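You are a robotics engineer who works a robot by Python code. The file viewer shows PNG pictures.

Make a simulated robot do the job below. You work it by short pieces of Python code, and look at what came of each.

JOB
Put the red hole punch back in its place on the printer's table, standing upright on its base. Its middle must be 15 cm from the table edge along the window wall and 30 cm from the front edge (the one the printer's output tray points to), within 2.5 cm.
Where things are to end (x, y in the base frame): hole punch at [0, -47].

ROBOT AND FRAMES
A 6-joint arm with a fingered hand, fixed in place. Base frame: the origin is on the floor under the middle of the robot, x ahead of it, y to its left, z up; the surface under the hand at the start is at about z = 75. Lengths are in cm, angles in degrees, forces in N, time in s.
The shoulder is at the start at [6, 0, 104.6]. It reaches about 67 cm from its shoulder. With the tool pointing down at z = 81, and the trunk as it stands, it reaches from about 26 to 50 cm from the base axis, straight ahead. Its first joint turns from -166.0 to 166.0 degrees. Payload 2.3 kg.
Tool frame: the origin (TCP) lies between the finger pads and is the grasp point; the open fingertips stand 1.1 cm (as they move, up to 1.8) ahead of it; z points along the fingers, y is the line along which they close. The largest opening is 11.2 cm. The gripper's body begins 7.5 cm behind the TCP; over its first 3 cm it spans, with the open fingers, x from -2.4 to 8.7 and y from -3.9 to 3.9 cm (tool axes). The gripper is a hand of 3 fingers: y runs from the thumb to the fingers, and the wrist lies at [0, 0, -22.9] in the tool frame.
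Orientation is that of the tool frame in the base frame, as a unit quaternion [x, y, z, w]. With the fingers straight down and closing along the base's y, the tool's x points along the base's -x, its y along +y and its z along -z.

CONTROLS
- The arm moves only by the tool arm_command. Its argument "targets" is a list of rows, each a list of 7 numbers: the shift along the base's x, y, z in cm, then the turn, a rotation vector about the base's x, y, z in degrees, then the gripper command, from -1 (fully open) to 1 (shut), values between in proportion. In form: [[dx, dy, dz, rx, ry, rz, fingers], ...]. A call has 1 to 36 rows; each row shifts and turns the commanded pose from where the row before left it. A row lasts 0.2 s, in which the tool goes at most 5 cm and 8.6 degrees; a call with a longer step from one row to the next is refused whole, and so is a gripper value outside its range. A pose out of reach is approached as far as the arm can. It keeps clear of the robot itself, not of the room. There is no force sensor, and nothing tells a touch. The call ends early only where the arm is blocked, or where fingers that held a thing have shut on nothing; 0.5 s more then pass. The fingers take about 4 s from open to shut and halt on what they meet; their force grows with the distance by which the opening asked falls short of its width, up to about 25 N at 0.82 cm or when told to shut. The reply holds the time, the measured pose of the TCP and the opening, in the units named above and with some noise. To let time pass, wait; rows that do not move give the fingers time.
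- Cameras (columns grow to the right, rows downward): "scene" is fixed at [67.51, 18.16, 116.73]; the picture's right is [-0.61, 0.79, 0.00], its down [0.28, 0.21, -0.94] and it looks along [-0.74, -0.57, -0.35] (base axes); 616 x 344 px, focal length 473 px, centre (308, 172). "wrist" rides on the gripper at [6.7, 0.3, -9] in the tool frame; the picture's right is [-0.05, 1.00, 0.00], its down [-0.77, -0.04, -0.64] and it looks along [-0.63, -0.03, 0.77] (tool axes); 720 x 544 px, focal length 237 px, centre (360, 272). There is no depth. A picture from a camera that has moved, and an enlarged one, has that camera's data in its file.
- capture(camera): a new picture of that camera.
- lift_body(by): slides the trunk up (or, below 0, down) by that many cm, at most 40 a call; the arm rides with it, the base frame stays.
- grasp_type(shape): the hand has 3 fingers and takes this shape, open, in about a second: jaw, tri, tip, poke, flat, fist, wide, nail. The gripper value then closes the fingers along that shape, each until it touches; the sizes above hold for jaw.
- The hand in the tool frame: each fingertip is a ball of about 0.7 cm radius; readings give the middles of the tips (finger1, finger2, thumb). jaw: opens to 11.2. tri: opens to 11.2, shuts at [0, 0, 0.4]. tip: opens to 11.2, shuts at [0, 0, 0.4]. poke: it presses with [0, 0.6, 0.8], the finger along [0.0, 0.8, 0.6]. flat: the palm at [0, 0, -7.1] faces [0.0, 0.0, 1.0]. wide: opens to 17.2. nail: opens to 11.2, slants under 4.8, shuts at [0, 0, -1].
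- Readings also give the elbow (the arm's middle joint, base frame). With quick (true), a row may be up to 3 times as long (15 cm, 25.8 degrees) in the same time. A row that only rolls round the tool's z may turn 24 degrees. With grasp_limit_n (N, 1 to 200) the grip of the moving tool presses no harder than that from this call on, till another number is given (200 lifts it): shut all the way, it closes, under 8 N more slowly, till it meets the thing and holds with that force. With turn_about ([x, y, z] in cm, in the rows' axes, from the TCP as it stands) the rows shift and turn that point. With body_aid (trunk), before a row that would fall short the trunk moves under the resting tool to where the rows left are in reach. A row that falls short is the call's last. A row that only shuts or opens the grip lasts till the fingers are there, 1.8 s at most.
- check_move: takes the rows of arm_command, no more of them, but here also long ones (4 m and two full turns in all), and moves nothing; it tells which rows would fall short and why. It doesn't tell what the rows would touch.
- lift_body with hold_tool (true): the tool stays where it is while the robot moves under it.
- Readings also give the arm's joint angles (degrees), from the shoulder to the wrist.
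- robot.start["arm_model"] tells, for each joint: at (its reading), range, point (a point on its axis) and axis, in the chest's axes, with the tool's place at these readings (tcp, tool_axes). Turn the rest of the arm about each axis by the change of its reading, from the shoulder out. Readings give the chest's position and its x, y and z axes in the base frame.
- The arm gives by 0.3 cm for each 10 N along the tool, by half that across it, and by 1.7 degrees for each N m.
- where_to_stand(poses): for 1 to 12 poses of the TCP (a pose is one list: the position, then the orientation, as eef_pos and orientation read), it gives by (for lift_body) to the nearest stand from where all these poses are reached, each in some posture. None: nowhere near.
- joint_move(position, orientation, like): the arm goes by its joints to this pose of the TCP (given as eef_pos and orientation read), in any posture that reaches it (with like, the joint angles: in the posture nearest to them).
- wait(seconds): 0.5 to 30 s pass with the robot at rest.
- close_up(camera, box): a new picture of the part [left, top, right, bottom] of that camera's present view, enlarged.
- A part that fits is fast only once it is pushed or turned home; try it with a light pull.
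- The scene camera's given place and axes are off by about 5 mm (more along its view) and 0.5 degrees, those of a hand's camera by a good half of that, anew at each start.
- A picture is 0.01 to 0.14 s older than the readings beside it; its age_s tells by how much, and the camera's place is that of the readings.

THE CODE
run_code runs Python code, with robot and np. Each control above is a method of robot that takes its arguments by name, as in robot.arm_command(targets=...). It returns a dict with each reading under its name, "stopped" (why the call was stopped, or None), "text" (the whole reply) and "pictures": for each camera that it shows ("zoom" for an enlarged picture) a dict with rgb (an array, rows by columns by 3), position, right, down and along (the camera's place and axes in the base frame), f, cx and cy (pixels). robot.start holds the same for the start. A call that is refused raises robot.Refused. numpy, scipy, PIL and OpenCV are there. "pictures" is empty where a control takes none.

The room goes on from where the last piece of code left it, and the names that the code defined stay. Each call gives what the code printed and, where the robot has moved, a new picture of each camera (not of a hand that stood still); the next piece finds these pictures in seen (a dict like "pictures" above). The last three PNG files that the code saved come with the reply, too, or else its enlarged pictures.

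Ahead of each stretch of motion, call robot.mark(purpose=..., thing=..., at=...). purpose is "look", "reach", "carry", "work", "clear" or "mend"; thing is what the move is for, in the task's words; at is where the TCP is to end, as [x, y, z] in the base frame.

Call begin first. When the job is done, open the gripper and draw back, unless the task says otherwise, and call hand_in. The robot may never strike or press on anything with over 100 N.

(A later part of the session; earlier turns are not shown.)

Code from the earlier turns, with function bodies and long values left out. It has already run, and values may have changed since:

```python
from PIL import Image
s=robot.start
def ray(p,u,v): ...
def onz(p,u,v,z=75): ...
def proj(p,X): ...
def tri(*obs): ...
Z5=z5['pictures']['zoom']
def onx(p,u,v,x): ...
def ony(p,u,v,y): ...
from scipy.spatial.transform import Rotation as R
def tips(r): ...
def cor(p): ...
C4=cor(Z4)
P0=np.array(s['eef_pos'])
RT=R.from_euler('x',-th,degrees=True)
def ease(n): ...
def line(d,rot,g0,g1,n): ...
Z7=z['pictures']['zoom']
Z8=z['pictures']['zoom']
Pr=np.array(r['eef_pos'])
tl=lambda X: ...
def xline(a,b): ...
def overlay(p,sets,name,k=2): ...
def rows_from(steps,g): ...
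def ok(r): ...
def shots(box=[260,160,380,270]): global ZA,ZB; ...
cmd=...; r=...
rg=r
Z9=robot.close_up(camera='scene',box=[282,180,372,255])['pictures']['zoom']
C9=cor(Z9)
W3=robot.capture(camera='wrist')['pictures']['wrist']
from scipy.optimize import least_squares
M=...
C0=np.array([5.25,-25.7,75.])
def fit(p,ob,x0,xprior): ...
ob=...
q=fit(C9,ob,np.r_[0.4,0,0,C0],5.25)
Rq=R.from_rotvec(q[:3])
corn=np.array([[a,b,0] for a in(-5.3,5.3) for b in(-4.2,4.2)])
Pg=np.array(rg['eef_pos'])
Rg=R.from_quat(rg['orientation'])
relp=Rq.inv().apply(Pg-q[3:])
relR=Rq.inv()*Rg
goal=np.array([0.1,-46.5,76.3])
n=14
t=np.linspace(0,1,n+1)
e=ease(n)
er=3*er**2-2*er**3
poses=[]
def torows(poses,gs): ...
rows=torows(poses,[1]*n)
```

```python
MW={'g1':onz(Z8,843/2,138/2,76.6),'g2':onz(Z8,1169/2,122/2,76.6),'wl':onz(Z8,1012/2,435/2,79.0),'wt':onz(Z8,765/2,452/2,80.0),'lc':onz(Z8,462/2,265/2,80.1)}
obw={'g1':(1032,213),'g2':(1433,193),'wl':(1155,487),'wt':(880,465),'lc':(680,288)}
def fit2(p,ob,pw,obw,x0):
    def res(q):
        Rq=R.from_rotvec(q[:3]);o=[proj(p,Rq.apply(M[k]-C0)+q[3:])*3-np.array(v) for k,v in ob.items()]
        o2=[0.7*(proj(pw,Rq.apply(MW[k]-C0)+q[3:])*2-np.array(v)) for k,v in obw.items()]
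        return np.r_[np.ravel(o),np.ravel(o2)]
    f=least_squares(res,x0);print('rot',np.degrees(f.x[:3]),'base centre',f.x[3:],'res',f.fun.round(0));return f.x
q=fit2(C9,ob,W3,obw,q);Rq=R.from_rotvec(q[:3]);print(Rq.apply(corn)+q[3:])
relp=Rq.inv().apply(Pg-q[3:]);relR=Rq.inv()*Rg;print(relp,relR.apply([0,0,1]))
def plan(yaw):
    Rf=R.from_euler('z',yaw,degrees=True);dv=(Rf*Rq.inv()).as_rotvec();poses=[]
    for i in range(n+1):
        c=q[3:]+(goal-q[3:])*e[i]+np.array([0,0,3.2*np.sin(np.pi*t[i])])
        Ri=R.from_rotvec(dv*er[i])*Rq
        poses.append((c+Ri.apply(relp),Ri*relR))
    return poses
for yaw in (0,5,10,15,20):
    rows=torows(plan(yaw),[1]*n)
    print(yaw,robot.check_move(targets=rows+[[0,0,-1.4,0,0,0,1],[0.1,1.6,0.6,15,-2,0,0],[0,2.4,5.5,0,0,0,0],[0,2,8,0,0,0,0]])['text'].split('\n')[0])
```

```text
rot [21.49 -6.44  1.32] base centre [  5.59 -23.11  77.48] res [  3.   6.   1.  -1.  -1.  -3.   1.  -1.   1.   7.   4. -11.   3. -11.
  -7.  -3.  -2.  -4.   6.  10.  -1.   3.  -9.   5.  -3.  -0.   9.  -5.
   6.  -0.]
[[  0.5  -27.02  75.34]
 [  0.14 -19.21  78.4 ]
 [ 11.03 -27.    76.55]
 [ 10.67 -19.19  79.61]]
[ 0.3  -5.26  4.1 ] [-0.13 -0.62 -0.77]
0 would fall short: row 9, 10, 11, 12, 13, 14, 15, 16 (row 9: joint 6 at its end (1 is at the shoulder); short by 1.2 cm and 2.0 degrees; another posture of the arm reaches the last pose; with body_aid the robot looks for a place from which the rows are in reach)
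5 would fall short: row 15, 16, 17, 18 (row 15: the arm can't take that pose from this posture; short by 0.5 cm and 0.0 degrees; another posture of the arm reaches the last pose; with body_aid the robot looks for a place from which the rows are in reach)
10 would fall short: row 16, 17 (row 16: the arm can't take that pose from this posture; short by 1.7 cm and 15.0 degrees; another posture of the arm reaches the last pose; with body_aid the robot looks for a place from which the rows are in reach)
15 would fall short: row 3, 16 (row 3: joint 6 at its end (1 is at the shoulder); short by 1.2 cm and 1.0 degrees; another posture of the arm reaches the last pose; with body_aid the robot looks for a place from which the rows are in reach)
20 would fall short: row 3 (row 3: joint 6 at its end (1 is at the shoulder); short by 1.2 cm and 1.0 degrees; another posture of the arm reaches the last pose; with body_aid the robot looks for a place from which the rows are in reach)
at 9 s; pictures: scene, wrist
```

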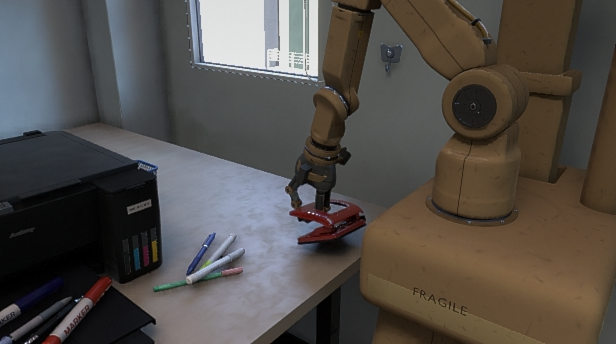

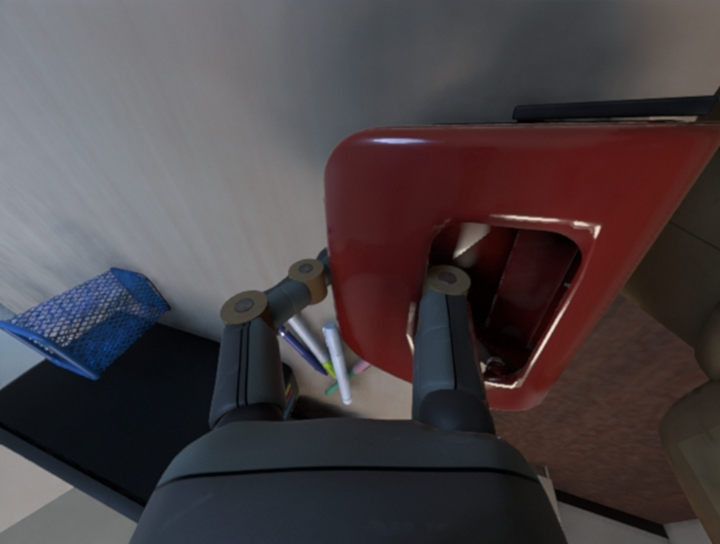

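```python
am=s['arm_model'];A0=np.array(am['at']);AP=np.array(am['point']);AX=np.array(am['axis']);idx=[0,1,3,4,5,6]
CH=np.array(rg['chest position']);CA=np.array(rg['chest axes']).T
def fk(j):
    Rm=np.eye(3);tm=np.zeros(3)
    for k,i in enumerate(idx):
        Rj=R.from_rotvec(AX[i]/np.linalg.norm(AX[i])*np.radians(j[k]-A0[i])).as_matrix()
        tm=tm+Rm@(AP[i]-Rj@AP[i]);Rm=Rm@Rj
    return CH+CA@(Rm@np.array(am['tcp'])+tm),R.from_matrix(CA@Rm@np.array(am['tool_axes']).T)
def ik(P,Rr,j0):
    def res(j):
        p,r_=fk(j);return np.r_[p-P,np.degrees((r_*Rr.inv()).as_rotvec())*0.3,(j-j0)*0.002]
    f=least_squares(res,j0);return f.x,np.linalg.norm(f.fun[:6])
jg=np.array(rg['joint angles'])[idx];print(fk(jg)[0],fk(jg)[1].as_quat(),ik(Pg,Rg,jg))
def track(poses,j,show=True):
    out=[]
    for P,Rr in poses:
        j,er_=ik(P,Rr,j);out.append(np.r_[j,er_])
        if show:print(P,j.round(0),round(er_,2))
    return np.array(out)
for yaw in (0,10,-10):
    ps=plan(yaw);P,Rr=ps[-1];P=P+[0,0,-1.4];ps.append((P,Rr))
    for a in (1/3,2/3,1): ps.append((P+a*np.array([0.1,1.6,0.6]),R.from_rotvec(np.radians([15*a,-2*a,0]))*Rr))
    P,Rr=ps[-1]
    for a in (0.5,1,2): ps.append((P+a*np.array([0,2.4,5.5]),Rr))
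    print(yaw);track(ps,jg)
```

```text
[  5.67 -29.58  79.29] [ 0.    0.99 -0.15 -0.01] (array([ 89.76,  35.37, 133.83,  10.65,  -7.69, 173.57]), np.float64(2.8434934609471824e-05))
0
[  5.68 -29.5   79.38] [ 90.  35. 134.  11.  -8. 174.] 0.0
[  5.6  -29.84  80.07] [ 90.  34. 133.  14.  -5. 169.] 0.0
[  5.38 -30.79  80.72] [ 91.  33. 131.  29.  -2. 152.] 0.02
[  5.04 -32.23  81.35] [ 91.  33. 127. -27.   2. 205.] 0.08
[  4.6  -34.04  81.94] [ 91.  34. 123. -27.   3. 204.] 0.0
[  4.1  -36.14  82.44] [ 92.  35. 119. -27.   4. 203.] 0.0
[  3.56 -38.42  82.81] [ 92.  37. 114. -33.   5. 208.] 0.0
[  3.   -40.78  83.05] [ 93.  40. 109. -42.   5. 216.] 0.01
[  2.44 -43.13  83.12] [ 93.  43. 104. -54.   5. 228.] 0.01
[  1.91 -45.36  83.02] [ 93.  47.  99. -68.   5. 241.] 0.01
[  1.43 -47.4   82.76] [ 94.  50.  94. -80.   5. 253.] 0.01
[  1.01 -49.14  82.34] [ 94.  54.  89. -88.   5. 261.] 0.01
[  0.69 -50.51  81.78] [ 94.  58.  84. -91.   5. 263.] 0.0
[  0.48 -51.42  81.12] [ 94.  60.  80. -88.   5. 261.] 0.0
[  0.4  -51.76  80.4 ] [ 94.  63.  78. -87.   5. 259.] 0.0
[  0.4  -51.76  79.  ] [  94.   65.   76. -103.    5.  275.] 0.01
[  0.43 -51.23  79.2 ] [ 94.  65.  72. -30.  11. 199.] 0.02
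[  0.46 -50.69  79.4 ] [ 94.  65.  67. -18.  22. 181.] 0.0
[  0.5  -50.16  79.6 ] [ 95.  67.  60. -16.  34. 173.] 0.0
[  0.5  -48.96  82.35] [ 95.  59.  68. -16.  33. 173.] 0.0
[  0.5  -47.76  85.1 ] [ 95.  52.  75. -16.  34. 173.] 0.0
[  0.5  -45.36  90.6 ] [ 95.  39.  83. -16.  39. 170.] 0.0
10
[  5.68 -29.5   79.38] [ 90.  35. 134.  11.  -8. 174.] 0.0
[  5.6  -29.84  80.07] [ 90.  34. 133.  14.  -5. 169.] 0.0
[  5.38 -30.79  80.72] [ 91.  33. 131.  28.  -2. 153.] 0.02
[  5.09 -32.22  81.36] [ 91.  33. 127. -18.   1. 196.] 0.08
[  4.73 -34.04  81.95] [ 92.  34. 124. -14.   3. 190.] 0.0
[  4.32 -36.13  82.45] [ 92.  35. 119.  -7.   4. 181.] 0.0
[  3.89 -38.4   82.83] [ 93.  37. 115.  -2.   4. 174.] 0.0
[  3.45 -40.75  83.06] [ 94.  40. 110.   6.   3. 164.] 0.01
[  3.   -43.07  83.13] [ 94.  43. 105.  22.   2. 147.] 0.02
[  2.58 -45.29  83.03] [ 95.  46. 100.  49.   2. 119.] 0.04
[  2.19 -47.3   82.77] [96. 50. 94. 78.  2. 88.] 0.05
[  1.85 -49.03  82.34] [96. 54. 89. 97.  3. 68.] 0.03
[  1.57 -50.39  81.79] [ 96.  57.  85. 102.   4.  62.] 0.01
[  1.38 -51.29  81.12] [97. 60. 81. 99.  4. 65.] 0.0
[  1.31 -51.63  80.4 ] [97. 62. 79. 97.  4. 66.] 0.0
[  1.31 -51.63  79.  ] [ 97.  65.  78. 116.   4.  47.] 0.02
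[  1.34 -51.09  79.2 ] [ 97.  64.  74.  23.  10. 138.] 0.03
[  1.37 -50.56  79.4 ] [ 97.  65.  68.   6.  21. 149.] 0.0
[  1.41 -50.03  79.6 ] [ 97.  66.  61.  -1.  33. 150.] 0.0
[  1.41 -48.83  82.35] [ 97.  59.  70.  -0.  32. 150.] 0.0
[  1.41 -47.63  85.1 ] [ 97.  51.  76.  -0.  33. 149.] 0.0
[  1.41 -45.23  90.6 ] [ 98.  39.  84.  -2.  38. 148.] 0.0
-10
[  5.68 -29.5   79.38] [ 90.  35. 134.  11.  -8. 174.] 0.0
[  5.6  -29.84  80.07] [ 90.  34. 133.  14.  -5. 169.] 0.0
[  5.37 -30.79  80.72] [ 91.  33. 131.  30.  -2. 151.] 0.03
[  4.98 -32.23  81.35] [ 91.  33. 128.  87.  -1.  93.] 0.16
[  4.48 -34.05  81.93] [ 91.  34. 123. 141.  -4.  41.] 0.04
[  3.88 -36.15  82.42] [ 91.  35. 119. 143.  -5.  40.] 0.0
[  3.22 -38.43  82.8 ] [ 92.  38. 114. 136.  -7.  49.] 0.0
[  2.54 -40.78  83.03] [ 92.  40. 109. 127.  -8.  58.] 0.0
[  1.87 -43.12  83.1 ] [ 92.  44. 103. 119.  -9.  68.] 0.0
[  1.23 -45.35  83.01] [ 92.  47.  98. 113. -11.  75.] 0.0
[  0.66 -47.38  82.75] [ 92.  51.  92. 109. -12.  81.] 0.0
[  0.17 -49.12  82.33] [ 92.  55.  86. 107. -13.  84.] 0.0
[ -0.2  -50.49  81.78] [ 92.  59.  81. 107. -14.  84.] 0.0
[ -0.44 -51.39  81.12] [ 92.  62.  77. 109. -15.  83.] 0.0
[ -0.52 -51.73  80.4 ] [ 92.  64.  75. 110. -15.  82.] 0.0
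[ -0.52 -51.73  79.  ] [ 92.  67.  73. 104. -14.  88.] 0.0
[ -0.49 -51.2   79.2 ] [ 92.  66.  69. 139. -19.  54.] 0.01
[ -0.45 -50.66  79.4 ] [ 92.  67.  63. 159. -28.  38.] 0.0
[ -0.42 -50.13  79.6 ] [ 92.  69.  55. 171. -40.  31.] 0.0
[ -0.42 -48.93  82.35] [ 92.  61.  65. 170. -38.  32.] 0.0
[ -0.42 -47.73  85.1 ] [ 93.  54.  72. 170. -39.  31.] 0.0
[ -0.42 -45.33  90.6 ] [ 93.  41.  81. 173. -43.  30.] 0.0
at 9 s; pictures: none, as the robot has not moved
```

```python
def punch(j):
    P,Rr=fk(j);Rp=Rr*relR.inv();return P-Rp.apply(relp),Rp
jg2=ik(Pg,Rg,jg)[0]
def res(x):
    j=np.r_[x[:3],4.0,x[3:5]];c,Rp=punch(j)
    Rw=R.from_euler('z',x[5],degrees=True)*R.from_euler('x',2.5,degrees=True)
    return np.r_[c-goal,np.degrees((Rp*Rw.inv()).as_rotvec())]
f=least_squares(res,[95,62,79,2,160,5]);je=np.r_[f.x[:3],4.0,f.x[3:5]];print(je,'yaw',f.x[5],f.cost)
poses=[];j=jg2.copy()
for i in range(n+1):
    c=q[3:]+(goal-q[3:])*e[i]+np.array([0,0,3.2*np.sin(np.pi*t[i])])
    w=jg2[3:]+(je[3:]-jg2[3:])*np.sin(np.pi/2*t[i]);w[1]+=6*np.sin(np.pi*t[i])
    f=least_squares(lambda x:punch(np.r_[x,w])[0]-c,j[:3]);j=np.r_[f.x,w];poses.append(fk(j))
    Rp=punch(j)[1];print(poses[-1][0],j.round(0),Rp.as_euler('xyz',degrees=True).round(1),round((Rp.apply(corn)+c)[:,2].min(),2))
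rows=torows(poses,[1]*n)
ax=Rp.apply([1,0,0])
print(robot.check_move(targets=rows+[[0,0,-1.3,1,0,0,1],[-0.1,1.4,0.6,*(13*ax),0],[0,2.4,5.5,0,0,0,0],[0,2,8,0,0,0,0]])['text'])
```

```text
[ 95.6   63.38  74.47   4.     5.83 161.08] yaw 7.179993087317169 2.6887651863103643e-21
[  5.68 -29.5   79.38] [ 90.  35. 134.  11.  -8. 174.] [21.5 -6.5  0.1] 75.34
[  5.64 -29.84  80.06] [ 90.  34. 133.  10.  -5. 172.] [21.6 -6.7  0.5] 76.02
[  5.42 -30.78  80.75] [ 91.  33. 131.   9.  -2. 171.] [21.1 -6.8  0.7] 76.67
[  5.08 -32.21  81.39] [ 92.  33. 128.   8.   1. 169.] [20.1 -6.9  0.8] 77.27
[  4.64 -34.04  81.95] [ 92.  34. 124.   8.   3. 168.] [18.8 -6.8  1. ] 77.78
[  4.15 -36.16  82.39] [ 93.  36. 119.   7.   5. 167.] [17.2 -6.6  1.3] 78.17
[  3.63 -38.47  82.7 ] [ 94.  38. 113.   7.   7. 166.] [15.4 -6.3  1.7] 78.45
[  3.1  -40.86  82.87] [ 95.  41. 107.   6.   8. 165.] [13.4 -5.8  2.3] 78.58
[  2.6  -43.25  82.87] [ 95.  44. 101.   5.   9. 164.] [11.4 -5.1  2.9] 78.58
[  2.13 -45.52  82.73] [ 95.  48.  94.   5.   9. 163.] [ 9.3 -4.3  3.7] 78.45
[  1.73 -47.58  82.44] [ 96.  52.  88.   5.   9. 162.] [ 7.3 -3.4  4.4] 78.18
[  1.4  -49.33  82.02] [ 96.  56.  83.   4.   9. 162.] [ 5.5 -2.5  5.2] 77.8
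[  1.17 -50.68  81.48] [ 96.  59.  79.   4.   8. 161.] [ 4.  -1.5  5.9] 77.32
[  1.06 -51.55  80.85] [ 96.  62.  76.   4.   7. 161.] [ 2.9 -0.7  6.6] 76.75
[  1.07 -51.85  80.16] [ 96.  63.  74.   4.   6. 161.] [ 2.5 -0.   7.2] 76.12
would fall short: row 3 (row 3: joint 6 at its end (1 is at the shoulder); short by 1.6 cm and 1.0 degrees; another posture of the arm reaches the last pose; with body_aid the robot looks for a place from which the rows are in reach)
fingertips at the last pose, as now bent (base frame): [[-0.2, -45.8, 93.1], [1.8, -45.5, 92.9], [1.0, -46.9, 93.4]]
at 9 s; pictures: scene, wrist
```

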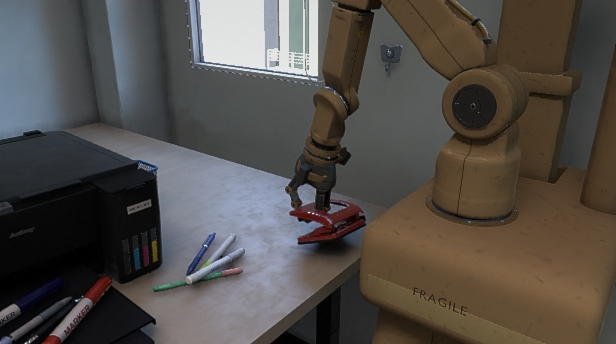

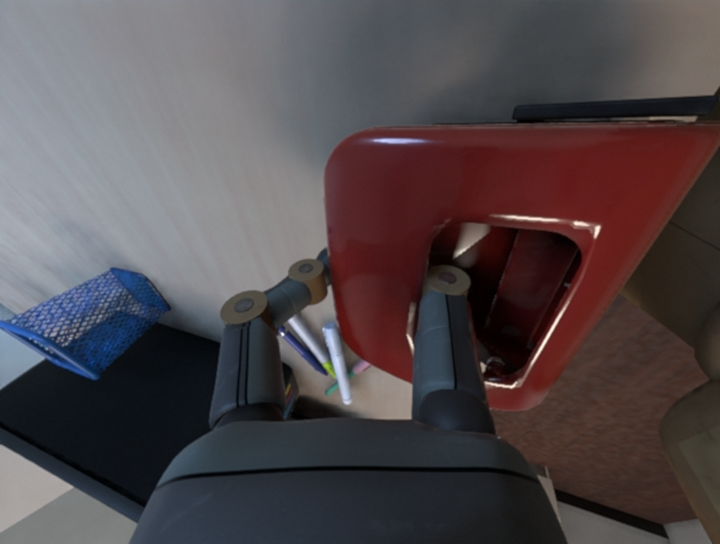

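```python
Rcmd=RT*R.from_quat(s['orientation']);print(cmd,Pg,np.degrees((Rg*Rcmd.inv()).as_rotvec()))
def plan2(b4,b5):
    poses=[];j=jg2.copy();js=[]
    for i in range(n+1):
        c=q[3:]+(goal-q[3:])*e[i]+np.array([0,0,3.2*np.sin(np.pi*t[i])])
        w=jg2[3:]+(je[3:]-jg2[3:])*np.sin(np.pi/2*t[i])+np.array([b4,b5,-b4])*np.sin(np.pi*t[i])
        f=least_squares(lambda x:punch(np.r_[x,w])[0]-c,j[:3]);j=np.r_[f.x,w];poses.append(fk(j));js.append(j)
    return poses,np.array(js)
tail=[[0,0,-1.3,1,0,0,1],[-0.1,1.4,0.6,*(13*ax),0],[0,2.4,5.5,0,0,0,0],[0,2,8,0,0,0,0]]
for b4,b5 in [(0,6),(10,6),(20,6),(0,10),(10,10),(20,10)]:
    ps,js=plan2(b4,b5)
    for st in (0,1):
        pp=[(cmd,Rcmd)]+ps[1:] if st else ps
        print(b4,b5,st,robot.check_move(targets=torows(pp,[1]*n)+tail)['text'].split('\n')[0][:130])
```

```text
[  5.3  -29.35  79.5 ] [  5.68 -29.5   79.38] [-0.36  1.02 -0.29]
0 6 0 would fall short: row 3 (row 3: joint 6 at its end (1 is at the shoulder); short by 1.6 cm and 1.0 degrees; another posture of the
0 6 1 every row is in reach
10 6 0 would fall short: row 3 (row 3: joint 6 at its end (1 is at the shoulder); short by 1.6 cm and 1.0 degrees; another posture of the
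10 6 1 every row is in reach
20 6 0 would fall short: row 3 (row 3: joint 6 at its end (1 is at the shoulder); short by 1.4 cm and 1.0 degrees; another posture of the
20 6 1 every row is in reach
0 10 0 would fall short: row 2 (row 2: joint 6 at its end (1 is at the shoulder); short by 1.1 cm and 1.0 degrees; another posture of the
0 10 1 every row is in reach
10 10 0 would fall short: row 2, 3 (row 2: joint 6 at its end (1 is at the shoulder); short by 1.1 cm and 1.0 degrees; another posture of 
10 10 1 every row is in reach
20 10 0 would fall short: row 2, 3 (row 2: joint 6 at its end (1 is at the shoulder); short by 0.8 cm and 1.0 degrees; another posture of 
20 10 1 every row is in reach
at 9 s; pictures: scene, wrist
```

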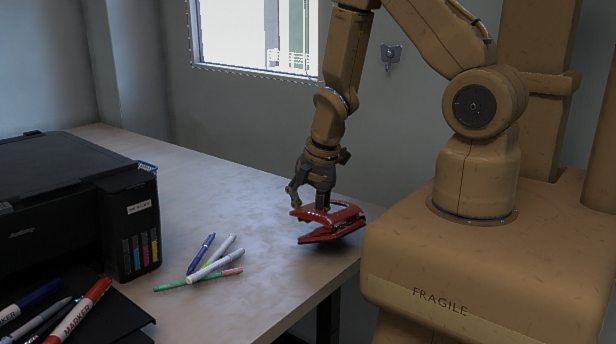

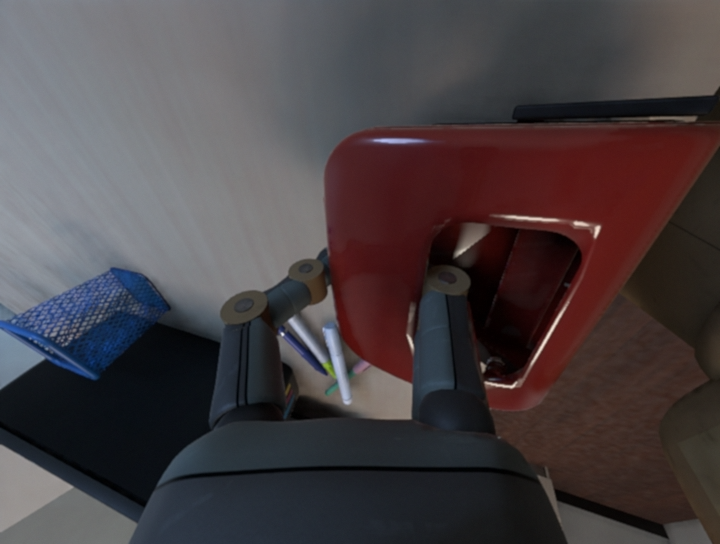

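```python
ps,js=plan2(10,6);pp=[(cmd,Rcmd)]+ps[1:]
robot.mark(purpose='carry',thing='red hole punch',at=(ps[-1][0]-[0,0,1.3]).tolist())
r=robot.arm_command(targets=torows(pp,[1]*n));cmd,Rcmd=ps[-1]
print(r['text'],cmd,Rcmd.as_quat())
Z10=robot.close_up(camera='scene',box=[212,145,302,220])['pictures']['zoom'];C10=cor(Z10)
Image.fromarray((255*(Z10['rgb']/255.)**0.6).astype(np.uint8)).resize((1848,1032),Image.LANCZOS).save('z9.png')
Rn=R.from_quat(r['orientation'])*relR.inv();cn=np.array(r['eef_pos'])-Rn.apply(relp)
print(cn,Rn.as_euler('xyz',degrees=True))
for k in M:print(k,proj(C10,Rn.apply(M[k]-C0)+cn)*3)
```

```text
time_s: 13.1
eef_pos: [1.36, -51.86, 79.99]
orientation: [-0.054, 0.946, -0.316, -0.044]
finger_gap: 0.01
shape: jaw
fingertips: [[0.97, -0.03, 0.2], [-0.99, -0.1, 0.23], [0.0, -0.35, 0.12]]
joint angles: [95.0, 64.1, 0.0, 73.7, 0.1, 5.7, 165.5]
elbow: [4.1, -21.86, 111.8]
joints allow a turn about the tool's z of: [10.0, -350.0]
trunk travel left (down, up): [-40.1, 18.9]
chest position: [-0.09, -0.07, 104.61]
chest axes: [[1.0, 0.0, 0.0014], [0.0, 1.0, 0.0006], [-0.0014, -0.0006, 1.0]] [  1.07 -51.85  80.16] [-0.05  0.95 -0.32 -0.04]
[  0.39 -46.51  76.12] [ 2.37 -0.09  7.18]
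hn [906.19 777.41]
hf [1293.14  543.93]
gt [1297.87  564.77]
gb [1303.8   629.46]
slot [757.64 782.25]
br [626.28 760.58]
b1 [509.32 832.24]
b2 [874.12 915.03]
b3 [1288.04  696.36]
lt [439.97 475.79]
at 13 s; pictures: scene, wrist, z9.png
```

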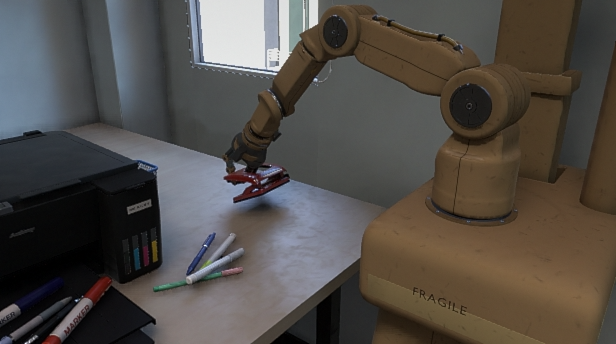

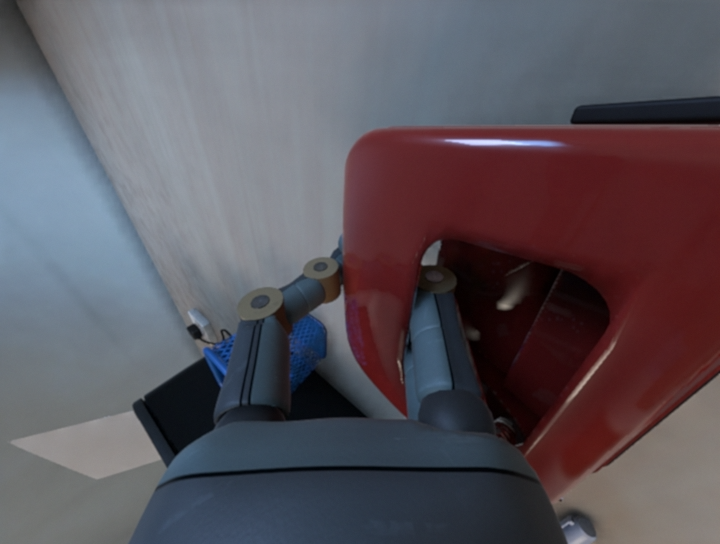

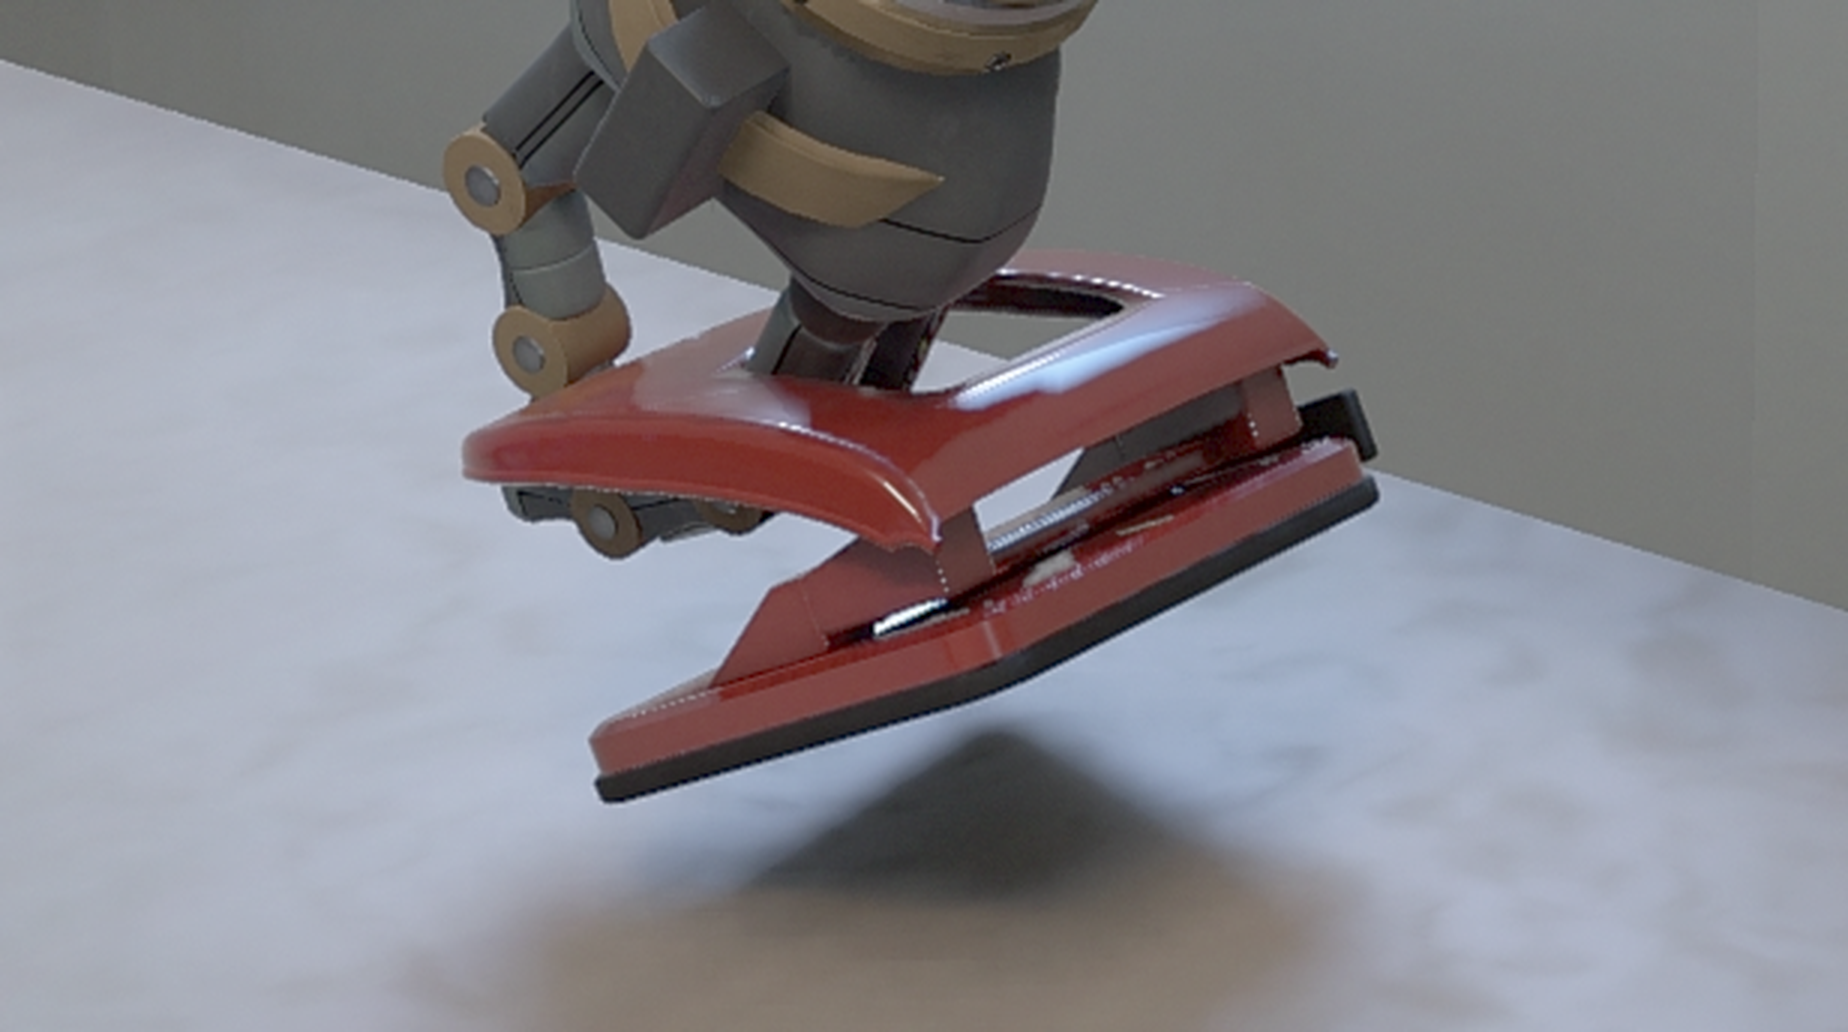

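```python
r2=r;P2=np.array(r['eef_pos']);R2=R.from_quat(r['orientation']);W4=seen['wrist']
ob={'hn':(935,535),'hf':(1335,358),'gt':(1354,391),'gb':(1378,452),'slot':(825,635),'br':(708,690),'b1':(618,802),'b2':(975,703),'b3':(1372,505),'lt':(462,468)}
obw={'g1':(1150,212),'wl':(1205,605),'wt':(858,492),'lc':(715,275)}
q2=fit2(C10,ob,W4,obw,np.r_[0.5,0,0.1,0,-44,80]);Rq2=R.from_rotvec(q2[:3])
print(Rq2.as_euler('xyz',degrees=True));print(Rq2.apply(corn)+q2[3:])
relp2=Rq2.inv().apply(P2-q2[3:]);relR2=Rq2.inv()*R2;print(relp2,relR2.apply([0,0,1]))
def ontoolx(p,u,v,x,P,Rr):
    o,d=ray(p,u,v);o=Rr.inv().apply(o-P);d=Rr.inv().apply(d);return o+d*(x-o[0])/d[0]
for nm,u,v,x in [('f k2',601,523,-1.85),('f k1',722,495,-1.9),('t k1',482,185,-1),('t k2',527,352,-.9),('f base',840,300,-1)]:
    X=ontoolx(C10,u/3,v/3,x,P2,R2);print(nm,X,relp2+relR2.apply(X))
for nm,u,v,x in [('f k2',671,281,-1.85),('f k1',700,196,-1.9),('t k1',440,6,-1),('t k2',436,98,-.9),('f base',680,40,-1)]:
    print('6.85',nm,ontoolx(cor(Z7),u/2,v/2,x,Pr,R.from_quat([0.001,0.989,-0.148,0.001])))
for nm,u,v,x in [('f k2',1159,766,-1.85),('f k1',1101,556,-1.9),('t k1',577,508,-1),('t k2',519,683,-.9),('f base',997,275,-1)]:
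    print('11.2',nm,ontoolx(cor(Z5),u/3,v/3,x,P0,R.from_quat(s['orientation'])))
```

```text
rot [24.35 -1.23  7.65] base centre [  0.24 -44.59  78.36] res [ 10.   9.  -1.  -3.  -4.  -5.  -2.  -1.   3.   6.  -1.  -9.  -2. -11.
 -19.  -3.  -3.  -6.   7.  11.  -3.   3.   5. -10.  13.  -0.   5.  10.]
[24.21 -2.79  7.17]
[[ -4.45 -49.04  76.38]
 [ -5.57 -41.46  79.82]
 [  6.05 -47.72  76.9 ]
 [  4.93 -40.14  80.34]]
[ 0.28 -6.04  4.49] [-0.16 -0.86 -0.48]
f k2 [-1.85  1.31 -1.1 ] [ 2.21 -4.66  3.64]
f k1 [-1.9   2.76 -3.54] [ 2.57 -1.84  3.54]
t k1 [-1.   -3.44 -3.67] [ 2.07 -4.67  9.1 ]
t k2 [-0.9 -1.5 -1.6] [ 1.52 -5.5   6.45]
f base [-1.    2.43 -7.38] [2.32 1.41 5.77]
6.85 f k2 [-1.85  5.06 -1.08]
6.85 f k1 [-1.9   5.13 -3.95]
6.85 t k1 [-1.   -4.88 -4.1 ]
6.85 t k2 [-0.9  -4.29 -1.29]
6.85 f base [-1.    2.71 -7.22]
11.2 f k2 [-1.85  5.99 -1.28]
11.2 f k1 [-1.9   5.   -3.99]
11.2 t k1 [-1.   -4.68 -4.01]
11.2 t k2 [-0.9  -5.87 -1.4 ]
11.2 f base [-1.   2.6 -7.5]
at 13 s; pictures: none, as the robot has not moved
```

```python
j2=ik(P2,R2,np.array(r2['joint angles'])[idx])[0];print(j2)
Ry=R.from_euler('z',7.2,degrees=True);cf=np.array([0.0,-46.6,75.0]);piv=np.array([0,-4.2,0]);PV=cf+Ry.apply(piv)
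now_piv=q2[3:]+Rq2.apply(piv)
Ptd=P2+(PV+[0,0,0.1]-now_piv);print('touch down',Ptd)
poses=[(P2,R2)];gs=[]
for a in ease(5)[1:]:
    d=Ptd-P2;poses.append((P2+d*np.array([min(1,a*1.12),min(1,a*1.12),a**1.5]),R2));gs.append(1)
m=7;rel_end=np.array([0.3,-5.15,4.25])
for i in range(1,m+1):
    a=i/m
    Rp=R.from_euler('xyz',[24.2*(1-a),-2.8*(1-a),7.2],degrees=True)
    poses.append((PV+[0,0,0.1*(1-a)]+Rp.apply(relp2+(rel_end-relp2)*a-piv),R2));gs.append(1-2*(0.38*i)/11.2)
track(poses,j2)
rows=torows(poses,gs);print(np.array(rows))
print(robot.check_move(targets=rows)['text'])
```

```text
[ 95.22  63.63  74.57   2.95   5.29 162.78]
touch down [  1.08 -54.25  78.45]
[  1.36 -51.86  79.99] [ 95.  64.  75.   3.   5. 163.] 0.0
[  1.33 -52.14  79.94] [ 95.  64.  73.   2.   6. 163.] 0.0
[  1.25 -52.8   79.67] [ 95.  66.  69.   1.   8. 163.] 0.0
[  1.16 -53.59  79.19] [ 95.  69.  64.  -0.  11. 163.] 0.0
[  1.08 -54.25  78.69] [ 95.  72.  59.  -1.  13. 163.] 0.0
[  1.08 -54.25  78.45] [ 95.  73.  59.  -1.  13. 163.] 0.0
[  1.06 -53.91  78.66] [ 95.  71.  61.  -0.  12. 163.] 0.0
[  1.04 -53.55  78.83] [ 95.  70.  64.   1.  10. 162.] 0.0
[  1.01 -53.19  78.98] [ 96.  69.  66.   2.   9. 162.] 0.0
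[  0.99 -52.82  79.09] [ 96.  68.  68.   3.   8. 161.] 0.0
[  0.98 -52.44  79.18] [ 96.  67.  71.   5.   7. 160.] 0.0
[  0.96 -52.06  79.23] [ 96.  66.  73.   7.   5. 158.] 0.0
[  0.94 -51.67  79.25] [ 96.  65.  75.  11.   4. 155.] 0.0
[[-0.03 -0.28 -0.05  0.    0.    0.    1.  ]
 [-0.08 -0.66 -0.27  0.    0.    0.    1.  ]
 [-0.09 -0.79 -0.48  0.    0.    0.    1.  ]
 [-0.08 -0.65 -0.5   0.    0.    0.    1.  ]
 [ 0.    0.   -0.23  0.    0.    0.    1.  ]
 [-0.03  0.34  0.2   0.    0.    0.    0.93]
 [-0.02  0.35  0.17  0.    0.    0.    0.86]
 [-0.02  0.36  0.15  0.    0.    0.    0.8 ]
 [-0.02  0.37  0.11  0.    0.    0.    0.73]
 [-0.02  0.38  0.08  0.    0.    0.    0.66]
 [-0.02  0.38  0.05  0.    0.    0.    0.59]
 [-0.02  0.38  0.02  0.    0.    0.    0.52]]
every row is in reach
fingertips at the last pose, as now bent (base frame): [[-0.1, -51.9, 79.4], [1.9, -51.8, 79.2], [0.9, -52.0, 79.5]]
at 13 s; pictures: scene, wrist
```

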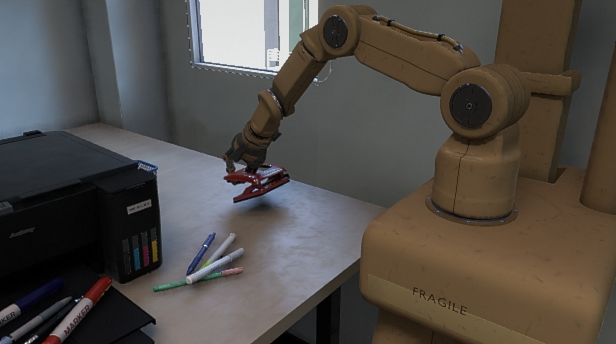

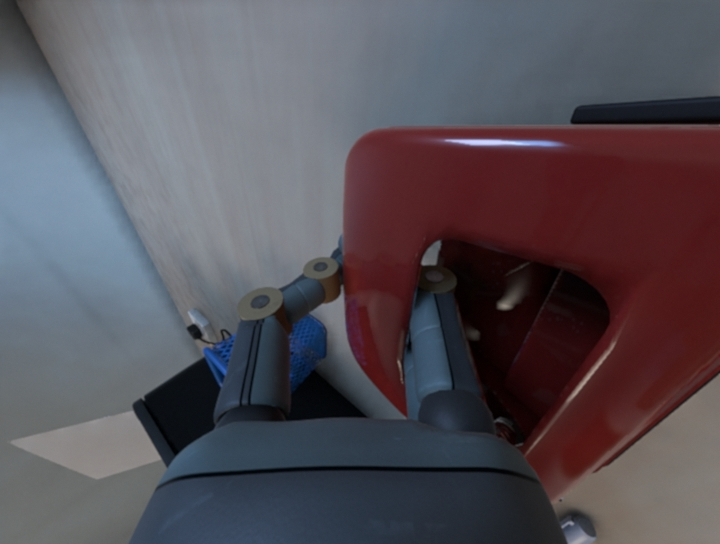

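```python
robot.mark(purpose='carry',thing='red hole punch',at=poses[-1][0].tolist())
r=robot.arm_command(targets=rows);cmd=cmd+np.array(rows)[:,:3].sum(0)
print(r['text'],cmd)
Z11=robot.close_up(camera='scene',box=[212,145,302,220])['pictures']['zoom'];C11=cor(Z11)
Image.fromarray((255*(Z11['rgb']/255.)**0.6).astype(np.uint8)).resize((1848,1032),Image.LANCZOS).save('z9.png')
for k in M:print(k,proj(C11,Ry.apply(M[k]-C0)+cf)*3)
W5=robot.capture(camera='wrist')['pictures']['wrist'];overlay(W5,[(tips(r),'yellow')],'o1.png')
```

```text
time_s: 16.0
eef_pos: [0.67, -51.72, 79.48]
orientation: [-0.055, 0.947, -0.314, -0.045]
finger_gap: 2.78
shape: jaw
fingertips: [[0.97, 2.04, 0.5], [-1.0, 2.02, 0.39], [0.05, -2.14, 0.37]]
joint angles: [95.9, 64.9, 0.0, 73.8, 6.9, 5.0, 158.2]
elbow: [3.47, -21.87, 111.59]
joints allow a turn about the tool's z of: [20.0, -340.0]
trunk travel left (down, up): [-40.1, 18.9]
chest position: [-0.09, -0.05, 104.62]
chest axes: [[1.0, 0.0, 0.0013], [0.0, 1.0, 0.0004], [-0.0013, -0.0004, 1.0]] [  0.66 -51.66  79.42]
hn [928.88 849.48]
hf [1311.08  610.88]
gt [1314.33  630.01]
gb [1317.85  693.59]
slot [778.18 843.36]
br [646.84 814.87]
b1 [527.99 881.31]
b2 [892.01 982.82]
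b3 [1301.33  762.03]
lt [468.9  524.76]
at 16 s; pictures: scene, wrist, z9.png, o1.png
```

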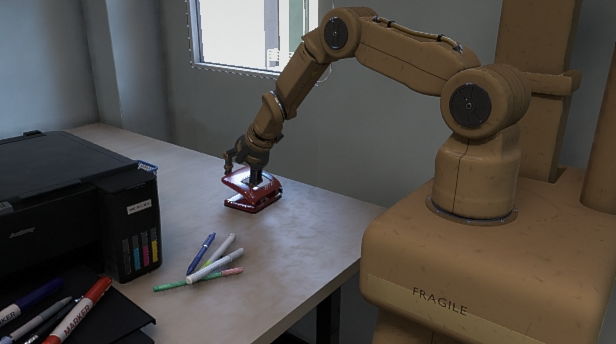

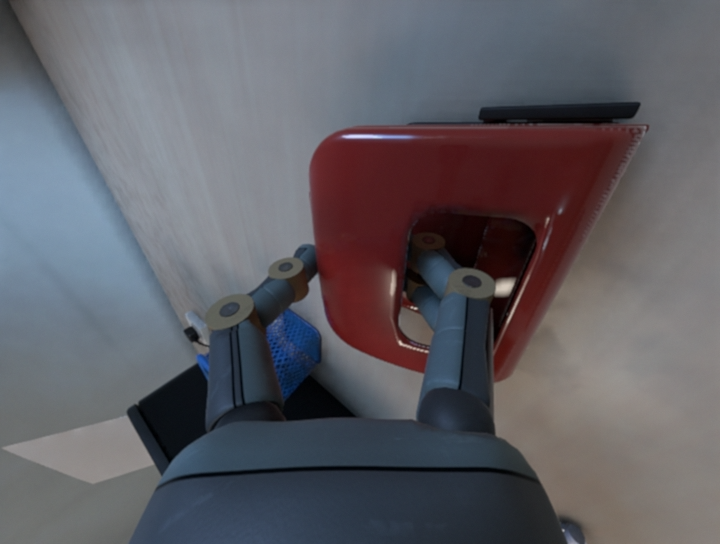

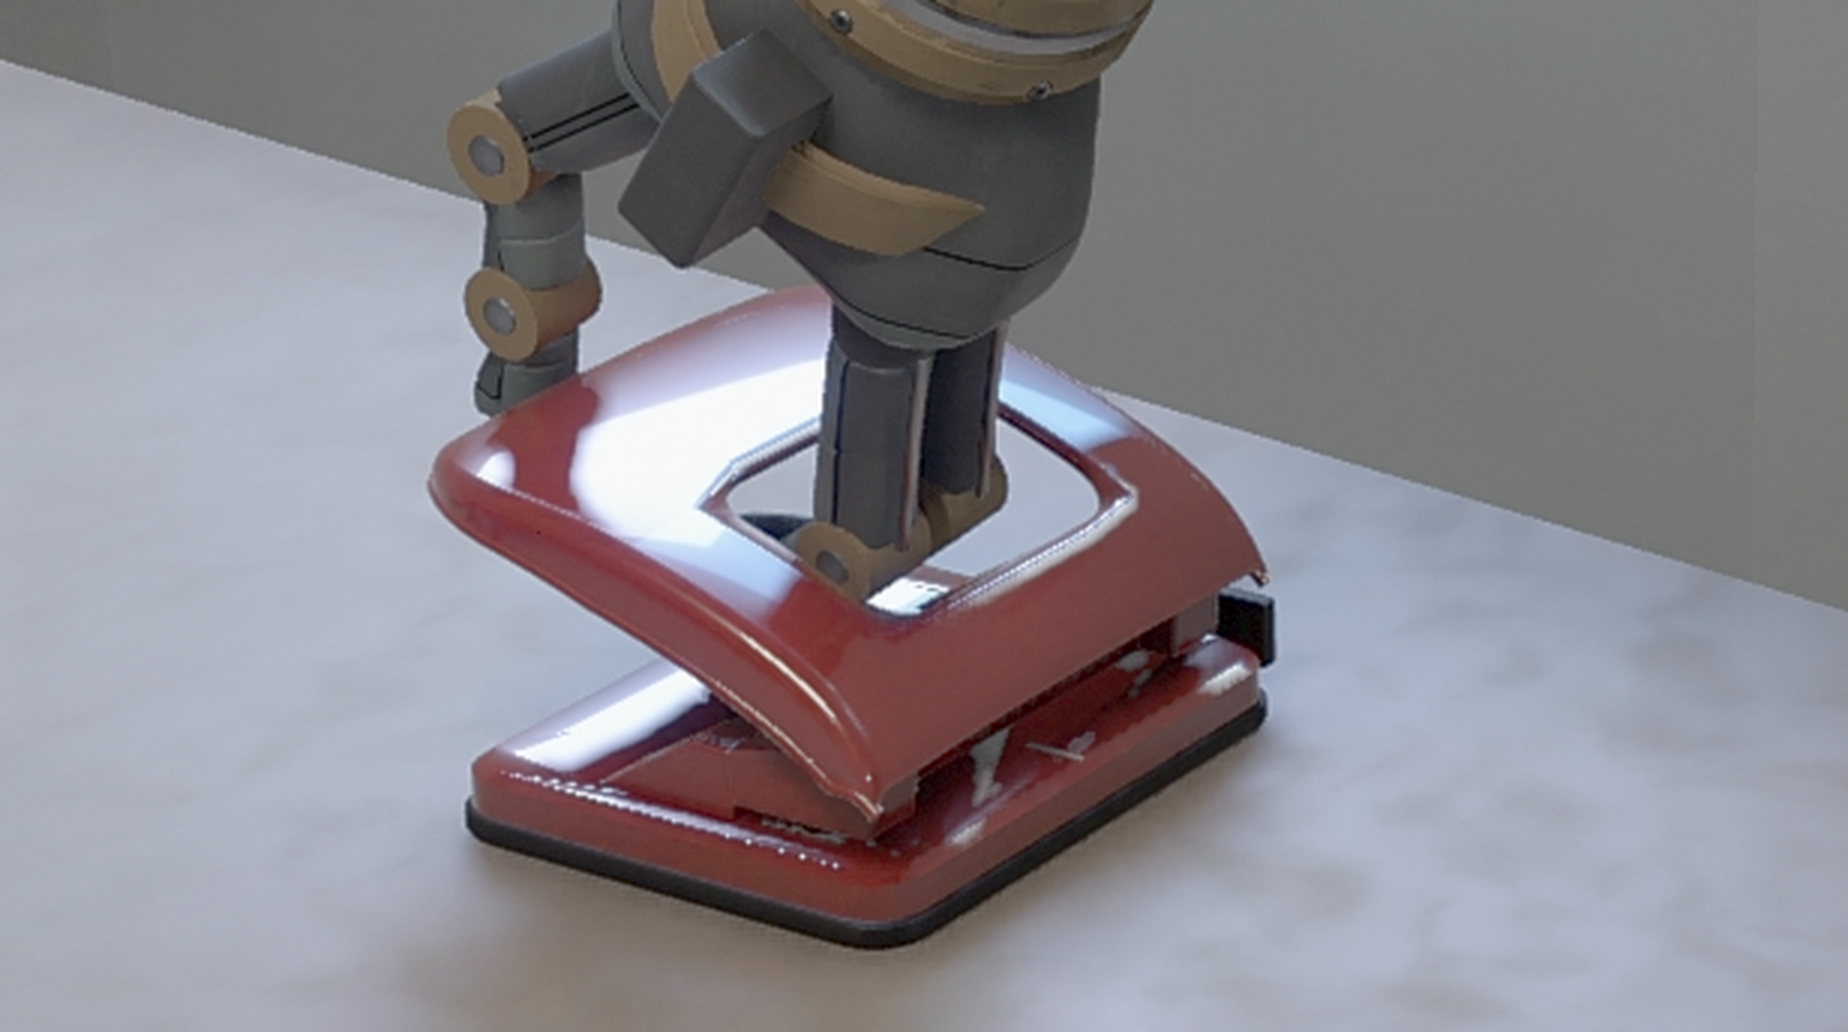

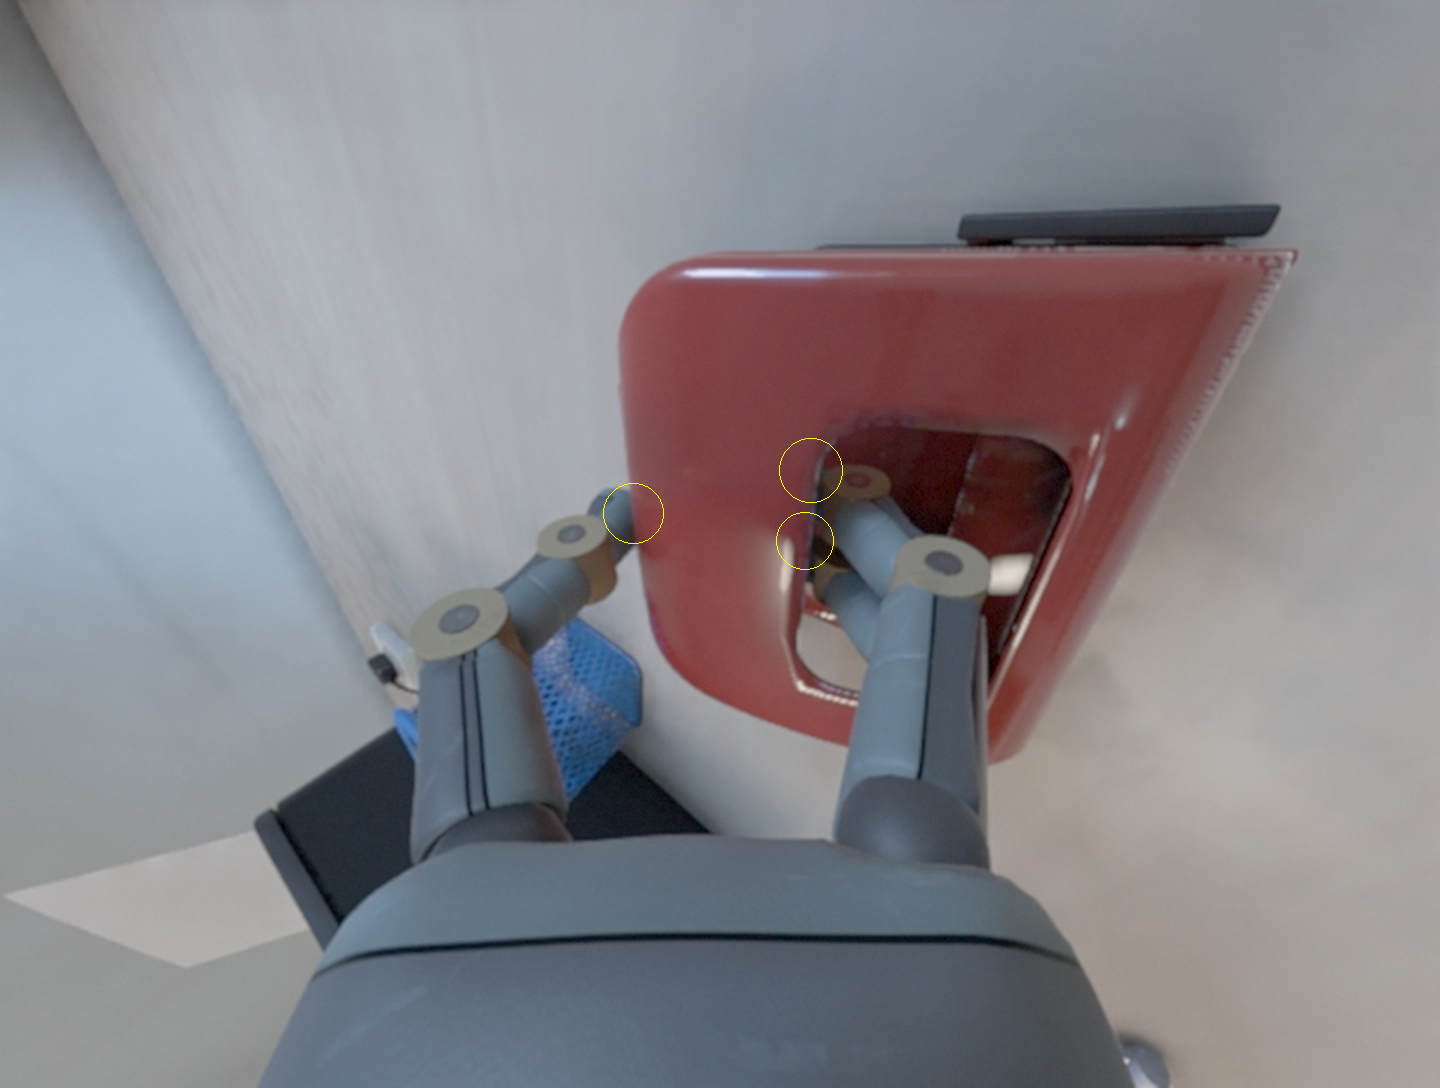

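```python
r3=r;P3=np.array(r['eef_pos']);R3=R.from_quat(r['orientation'])
ob={'hn':(879,811),'hf':(1267,578),'gt':(1273,598),'gb':(1274,659),'slot':(735,807),'br':(600,782),'b1':(490,843),'b2':(845,944),'b3':(1258,727),'lt':(428,487)}
obw={'g1':(963,217),'g2':(1279,206),'wl':(1062,452),'wt':(830,443),'lc':(645,283)}
q3=fit2(C11,ob,W5,obw,np.r_[0,0,0.1,cf]);Rq3=R.from_rotvec(q3[:3])
relp3=Rq3.inv().apply(P3-q3[3:]);relR3=Rq3.inv()*R3;print(relp3,relR3.apply([0,0,1]))
def fitflat(p,ob):
    f=least_squares(lambda x:np.ravel([proj(p,R.from_euler('z',x[2]).apply(M[k]-C0)+[x[0],x[1],75])*3-np.array(v) for k,v in ob.items()]),[0,-47,0.1]);print('flat',f.x[:2],np.degrees(f.x[2]),f.fun.round(0));return f.x
fitflat(C11,ob)
for nm,u,v,x in [('f k1',830,563,-1.9),('t k1',485,155,-1),('t k2',499,314,-.9)]:
    X=ontoolx(C11,u/3,v/3,x,P3,R3);print(nm,X,relp3+relR3.apply(X))
print([relp3+relR3.apply(x) for x in r['fingertips']])
```

```text
rot [ 0.18 -0.16  7.24] base centre [ -0.09 -47.62  75.28] res [ 2. -1. -2. -0. -4. -1. -2.  2. -2. -1.  3. -3. -5.  2.  0. -1. -3.  1.
 -2.  4. -2. -1.  6. -6.  3.  5.  5. -2. -1. -1.]
[ 0.25 -4.15  4.21] [-0.13 -0.59 -0.8 ]
flat [ -0.6  -48.06] 6.6987986264045185 [ 1.  0. -1.  2. -3.  1. -0.  3. -1. -2.  6. -5. -1. -0. -1. -1. -2.  2.
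  4.  4.]
f k1 [-1.9   4.07 -3.82] [2.49 1.29 4.61]
t k1 [-1.   -4.38 -3.93] [ 1.89 -5.41  9.81]
t k2 [-0.9  -2.96 -1.46] [ 1.43 -5.72  7.02]
[array([-0.84, -2.75,  2.72]), array([ 1.13, -2.8 ,  2.58]), array([ 0.23, -6.09,  5.19])]
at 16 s; pictures: none, as the robot has not moved
```

```python
Fa=np.array([[2.6,-7.35],[4.07,-3.82],[3.3,-1.05],[2.03,.45]]);Fb=np.array([[2.6,-7.35],[5.05,-3.95],[5.06,-1.1],[4.07,.45]])
Ta=np.array([[-2.6,-7.35],[-4.38,-3.93],[-2.96,-1.46],[-2.14,.37]]);Tb=np.array([[-2.6,-7.35],[-4.88,-4.1],[-4.29,-1.29],[-4.22,.48]])
def dens(p,k=8): p=np.array(p,float);return np.vstack([np.linspace(a,b,k) for a,b in zip(p,p[1:])])
OB={'plate':dens([(-5.6,5.1),(-5.2,5.8),(-4.3,6.0),(-1.2,5.4),(-1.05,4.8)]),'low':dens([(2.3,3.7),(2.5,4.1),(3.3,3.6),(4,2.2)]),'base':dens([(-4,1.15),(0.4,1.15),(0.5,1.8),(2.6,1.8)])}
def clr(y,z,th,o):
    a=(o-2.78)/4.07;c,s_=np.cos(np.radians(th)),np.sin(np.radians(th));Mx=np.array([[c,-s_],[-s_,-c]])
    F=dens(Fa+(Fb-Fa)*a)@Mx+[y,z];T_=dens(Ta+(Tb-Ta)*a)@Mx+[y,z]
    d=lambda A,B:np.linalg.norm(A[:,None]-B[None],axis=2).min()-0.78
    return np.array([d(F,OB['plate']),d(F,OB['low']),d(F,OB['base']),d(T_,OB['plate'])])
print(clr(-4.15,4.21,36.5,2.78))
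way=[]
for z,th_,o in [(4.55,35.5,3.3),(4.95,34,3.85),(5.4,32.5,4.4),(5.9,31,4.95),(6.5,29.5,5.5),(7.3,28,6.05),(8.5,26.5,6.6)]:
    ys=np.arange(-5,-2.5,0.05);y=ys[np.argmax([clr(y,z,th_,o)[:2].min() for y in ys])];way.append((y,z,th_,o));print(way[-1],clr(y,z,th_,o))
```

```text
[ 0.68  0.56  0.71 -0.28]
(np.float64(-4.0000000000000036), 4.55, 35.5, 3.3) [ 0.66  0.64  0.95 -0.01]
(np.float64(-3.550000000000005), 4.95, 34, 3.85) [0.61 0.6  1.16 0.07]
(np.float64(-3.1000000000000068), 5.4, 32.5, 4.4) [0.49 0.5  1.31 0.27]
(np.float64(-2.750000000000008), 5.9, 31, 4.95) [0.38 0.4  1.48 0.73]
(np.float64(-2.5500000000000087), 6.5, 29.5, 5.5) [0.5  0.52 1.88 1.37]
(np.float64(-2.5500000000000087), 7.3, 28, 6.05) [0.79 1.12 2.6  2.25]
(np.float64(-2.5500000000000087), 8.5, 26.5, 6.6) [1.41 2.02 3.76 3.5 ]
at 16 s; pictures: none, as the robot has not moved
```

```python
way=[(-4.08,4.45,36,3.35),(-3.7,4.85,34.5,3.9),(-3.25,5.35,32.7,4.45),(-2.85,5.9,31,5.0),(-2.6,6.5,29.5,5.55),(-2.4,7.3,28,6.1),(-2.0,8.6,26.5,6.65),(-1.3,10.6,25,7.2),(-0.3,13.2,24,7.7),(0.8,15.8,23,8.2),(1.6,17.8,22.5,8.6),(2.0,18.8,22,8.6)]
poses=[(P3,R3)];gs=[]
for y,z,th_,o in way:
    poses.append((q3[3:]+Rq3.apply([0.25,y,z]),Rq3*R.from_euler('x',36.5-th_,degrees=True)*relR3));gs.append(1-2*(o-0.1)/11.2)
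rows=torows(poses,gs)
ck=robot.check_move(targets=rows)['text'];print(ck)
if ck.startswith('every row'):
    robot.mark(purpose='clear',thing='red hole punch',at=poses[-1][0].tolist())
    r=robot.arm_command(targets=rows);print(r['text'])
    Z12=robot.close_up(camera='scene',box=[212,145,302,220])['pictures']['zoom'];C12=cor(Z12)
    Image.fromarray((255*(Z12['rgb']/255.)**0.6).astype(np.uint8)).resize((1848,1032),Image.LANCZOS).save('z9.png')
    W6=robot.capture(camera='wrist')['pictures']['wrist'];overlay(W6,[([np.array([0,-47,79.])],'yellow')],'o1.png')
```

```text
every row is in reach
fingertips at the last pose, as now bent (base frame): [[-1.2, -44.1, 92.9], [0.7, -43.9, 92.8], [0.4, -47.8, 94.4]]
time_s: 19.6
eef_pos: [0.14, -45.81, 93.71]
orientation: [-0.064, 0.978, -0.192, -0.052]
finger_gap: 8.42
shape: jaw
fingertips: [[1.04, 4.9, 0.47], [-0.94, 4.72, 0.46], [0.0, -5.06, 0.42]]
joint angles: [96.2, 38.9, 0.0, 74.7, -16.5, 50.8, 154.7]
elbow: [4.21, -16.65, 120.59]
joints allow a turn about the tool's z of: [10.0, -320.0]
trunk travel left (down, up): [-40.1, 18.9]
chest position: [-0.09, -0.02, 104.62]
chest axes: [[1.0, 0.0, 0.0014], [0.0, 1.0, 0.0001], [-0.0014, -0.0001, 1.0]]
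at 20 s; pictures: scene, wrist, z9.png, o1.png
```

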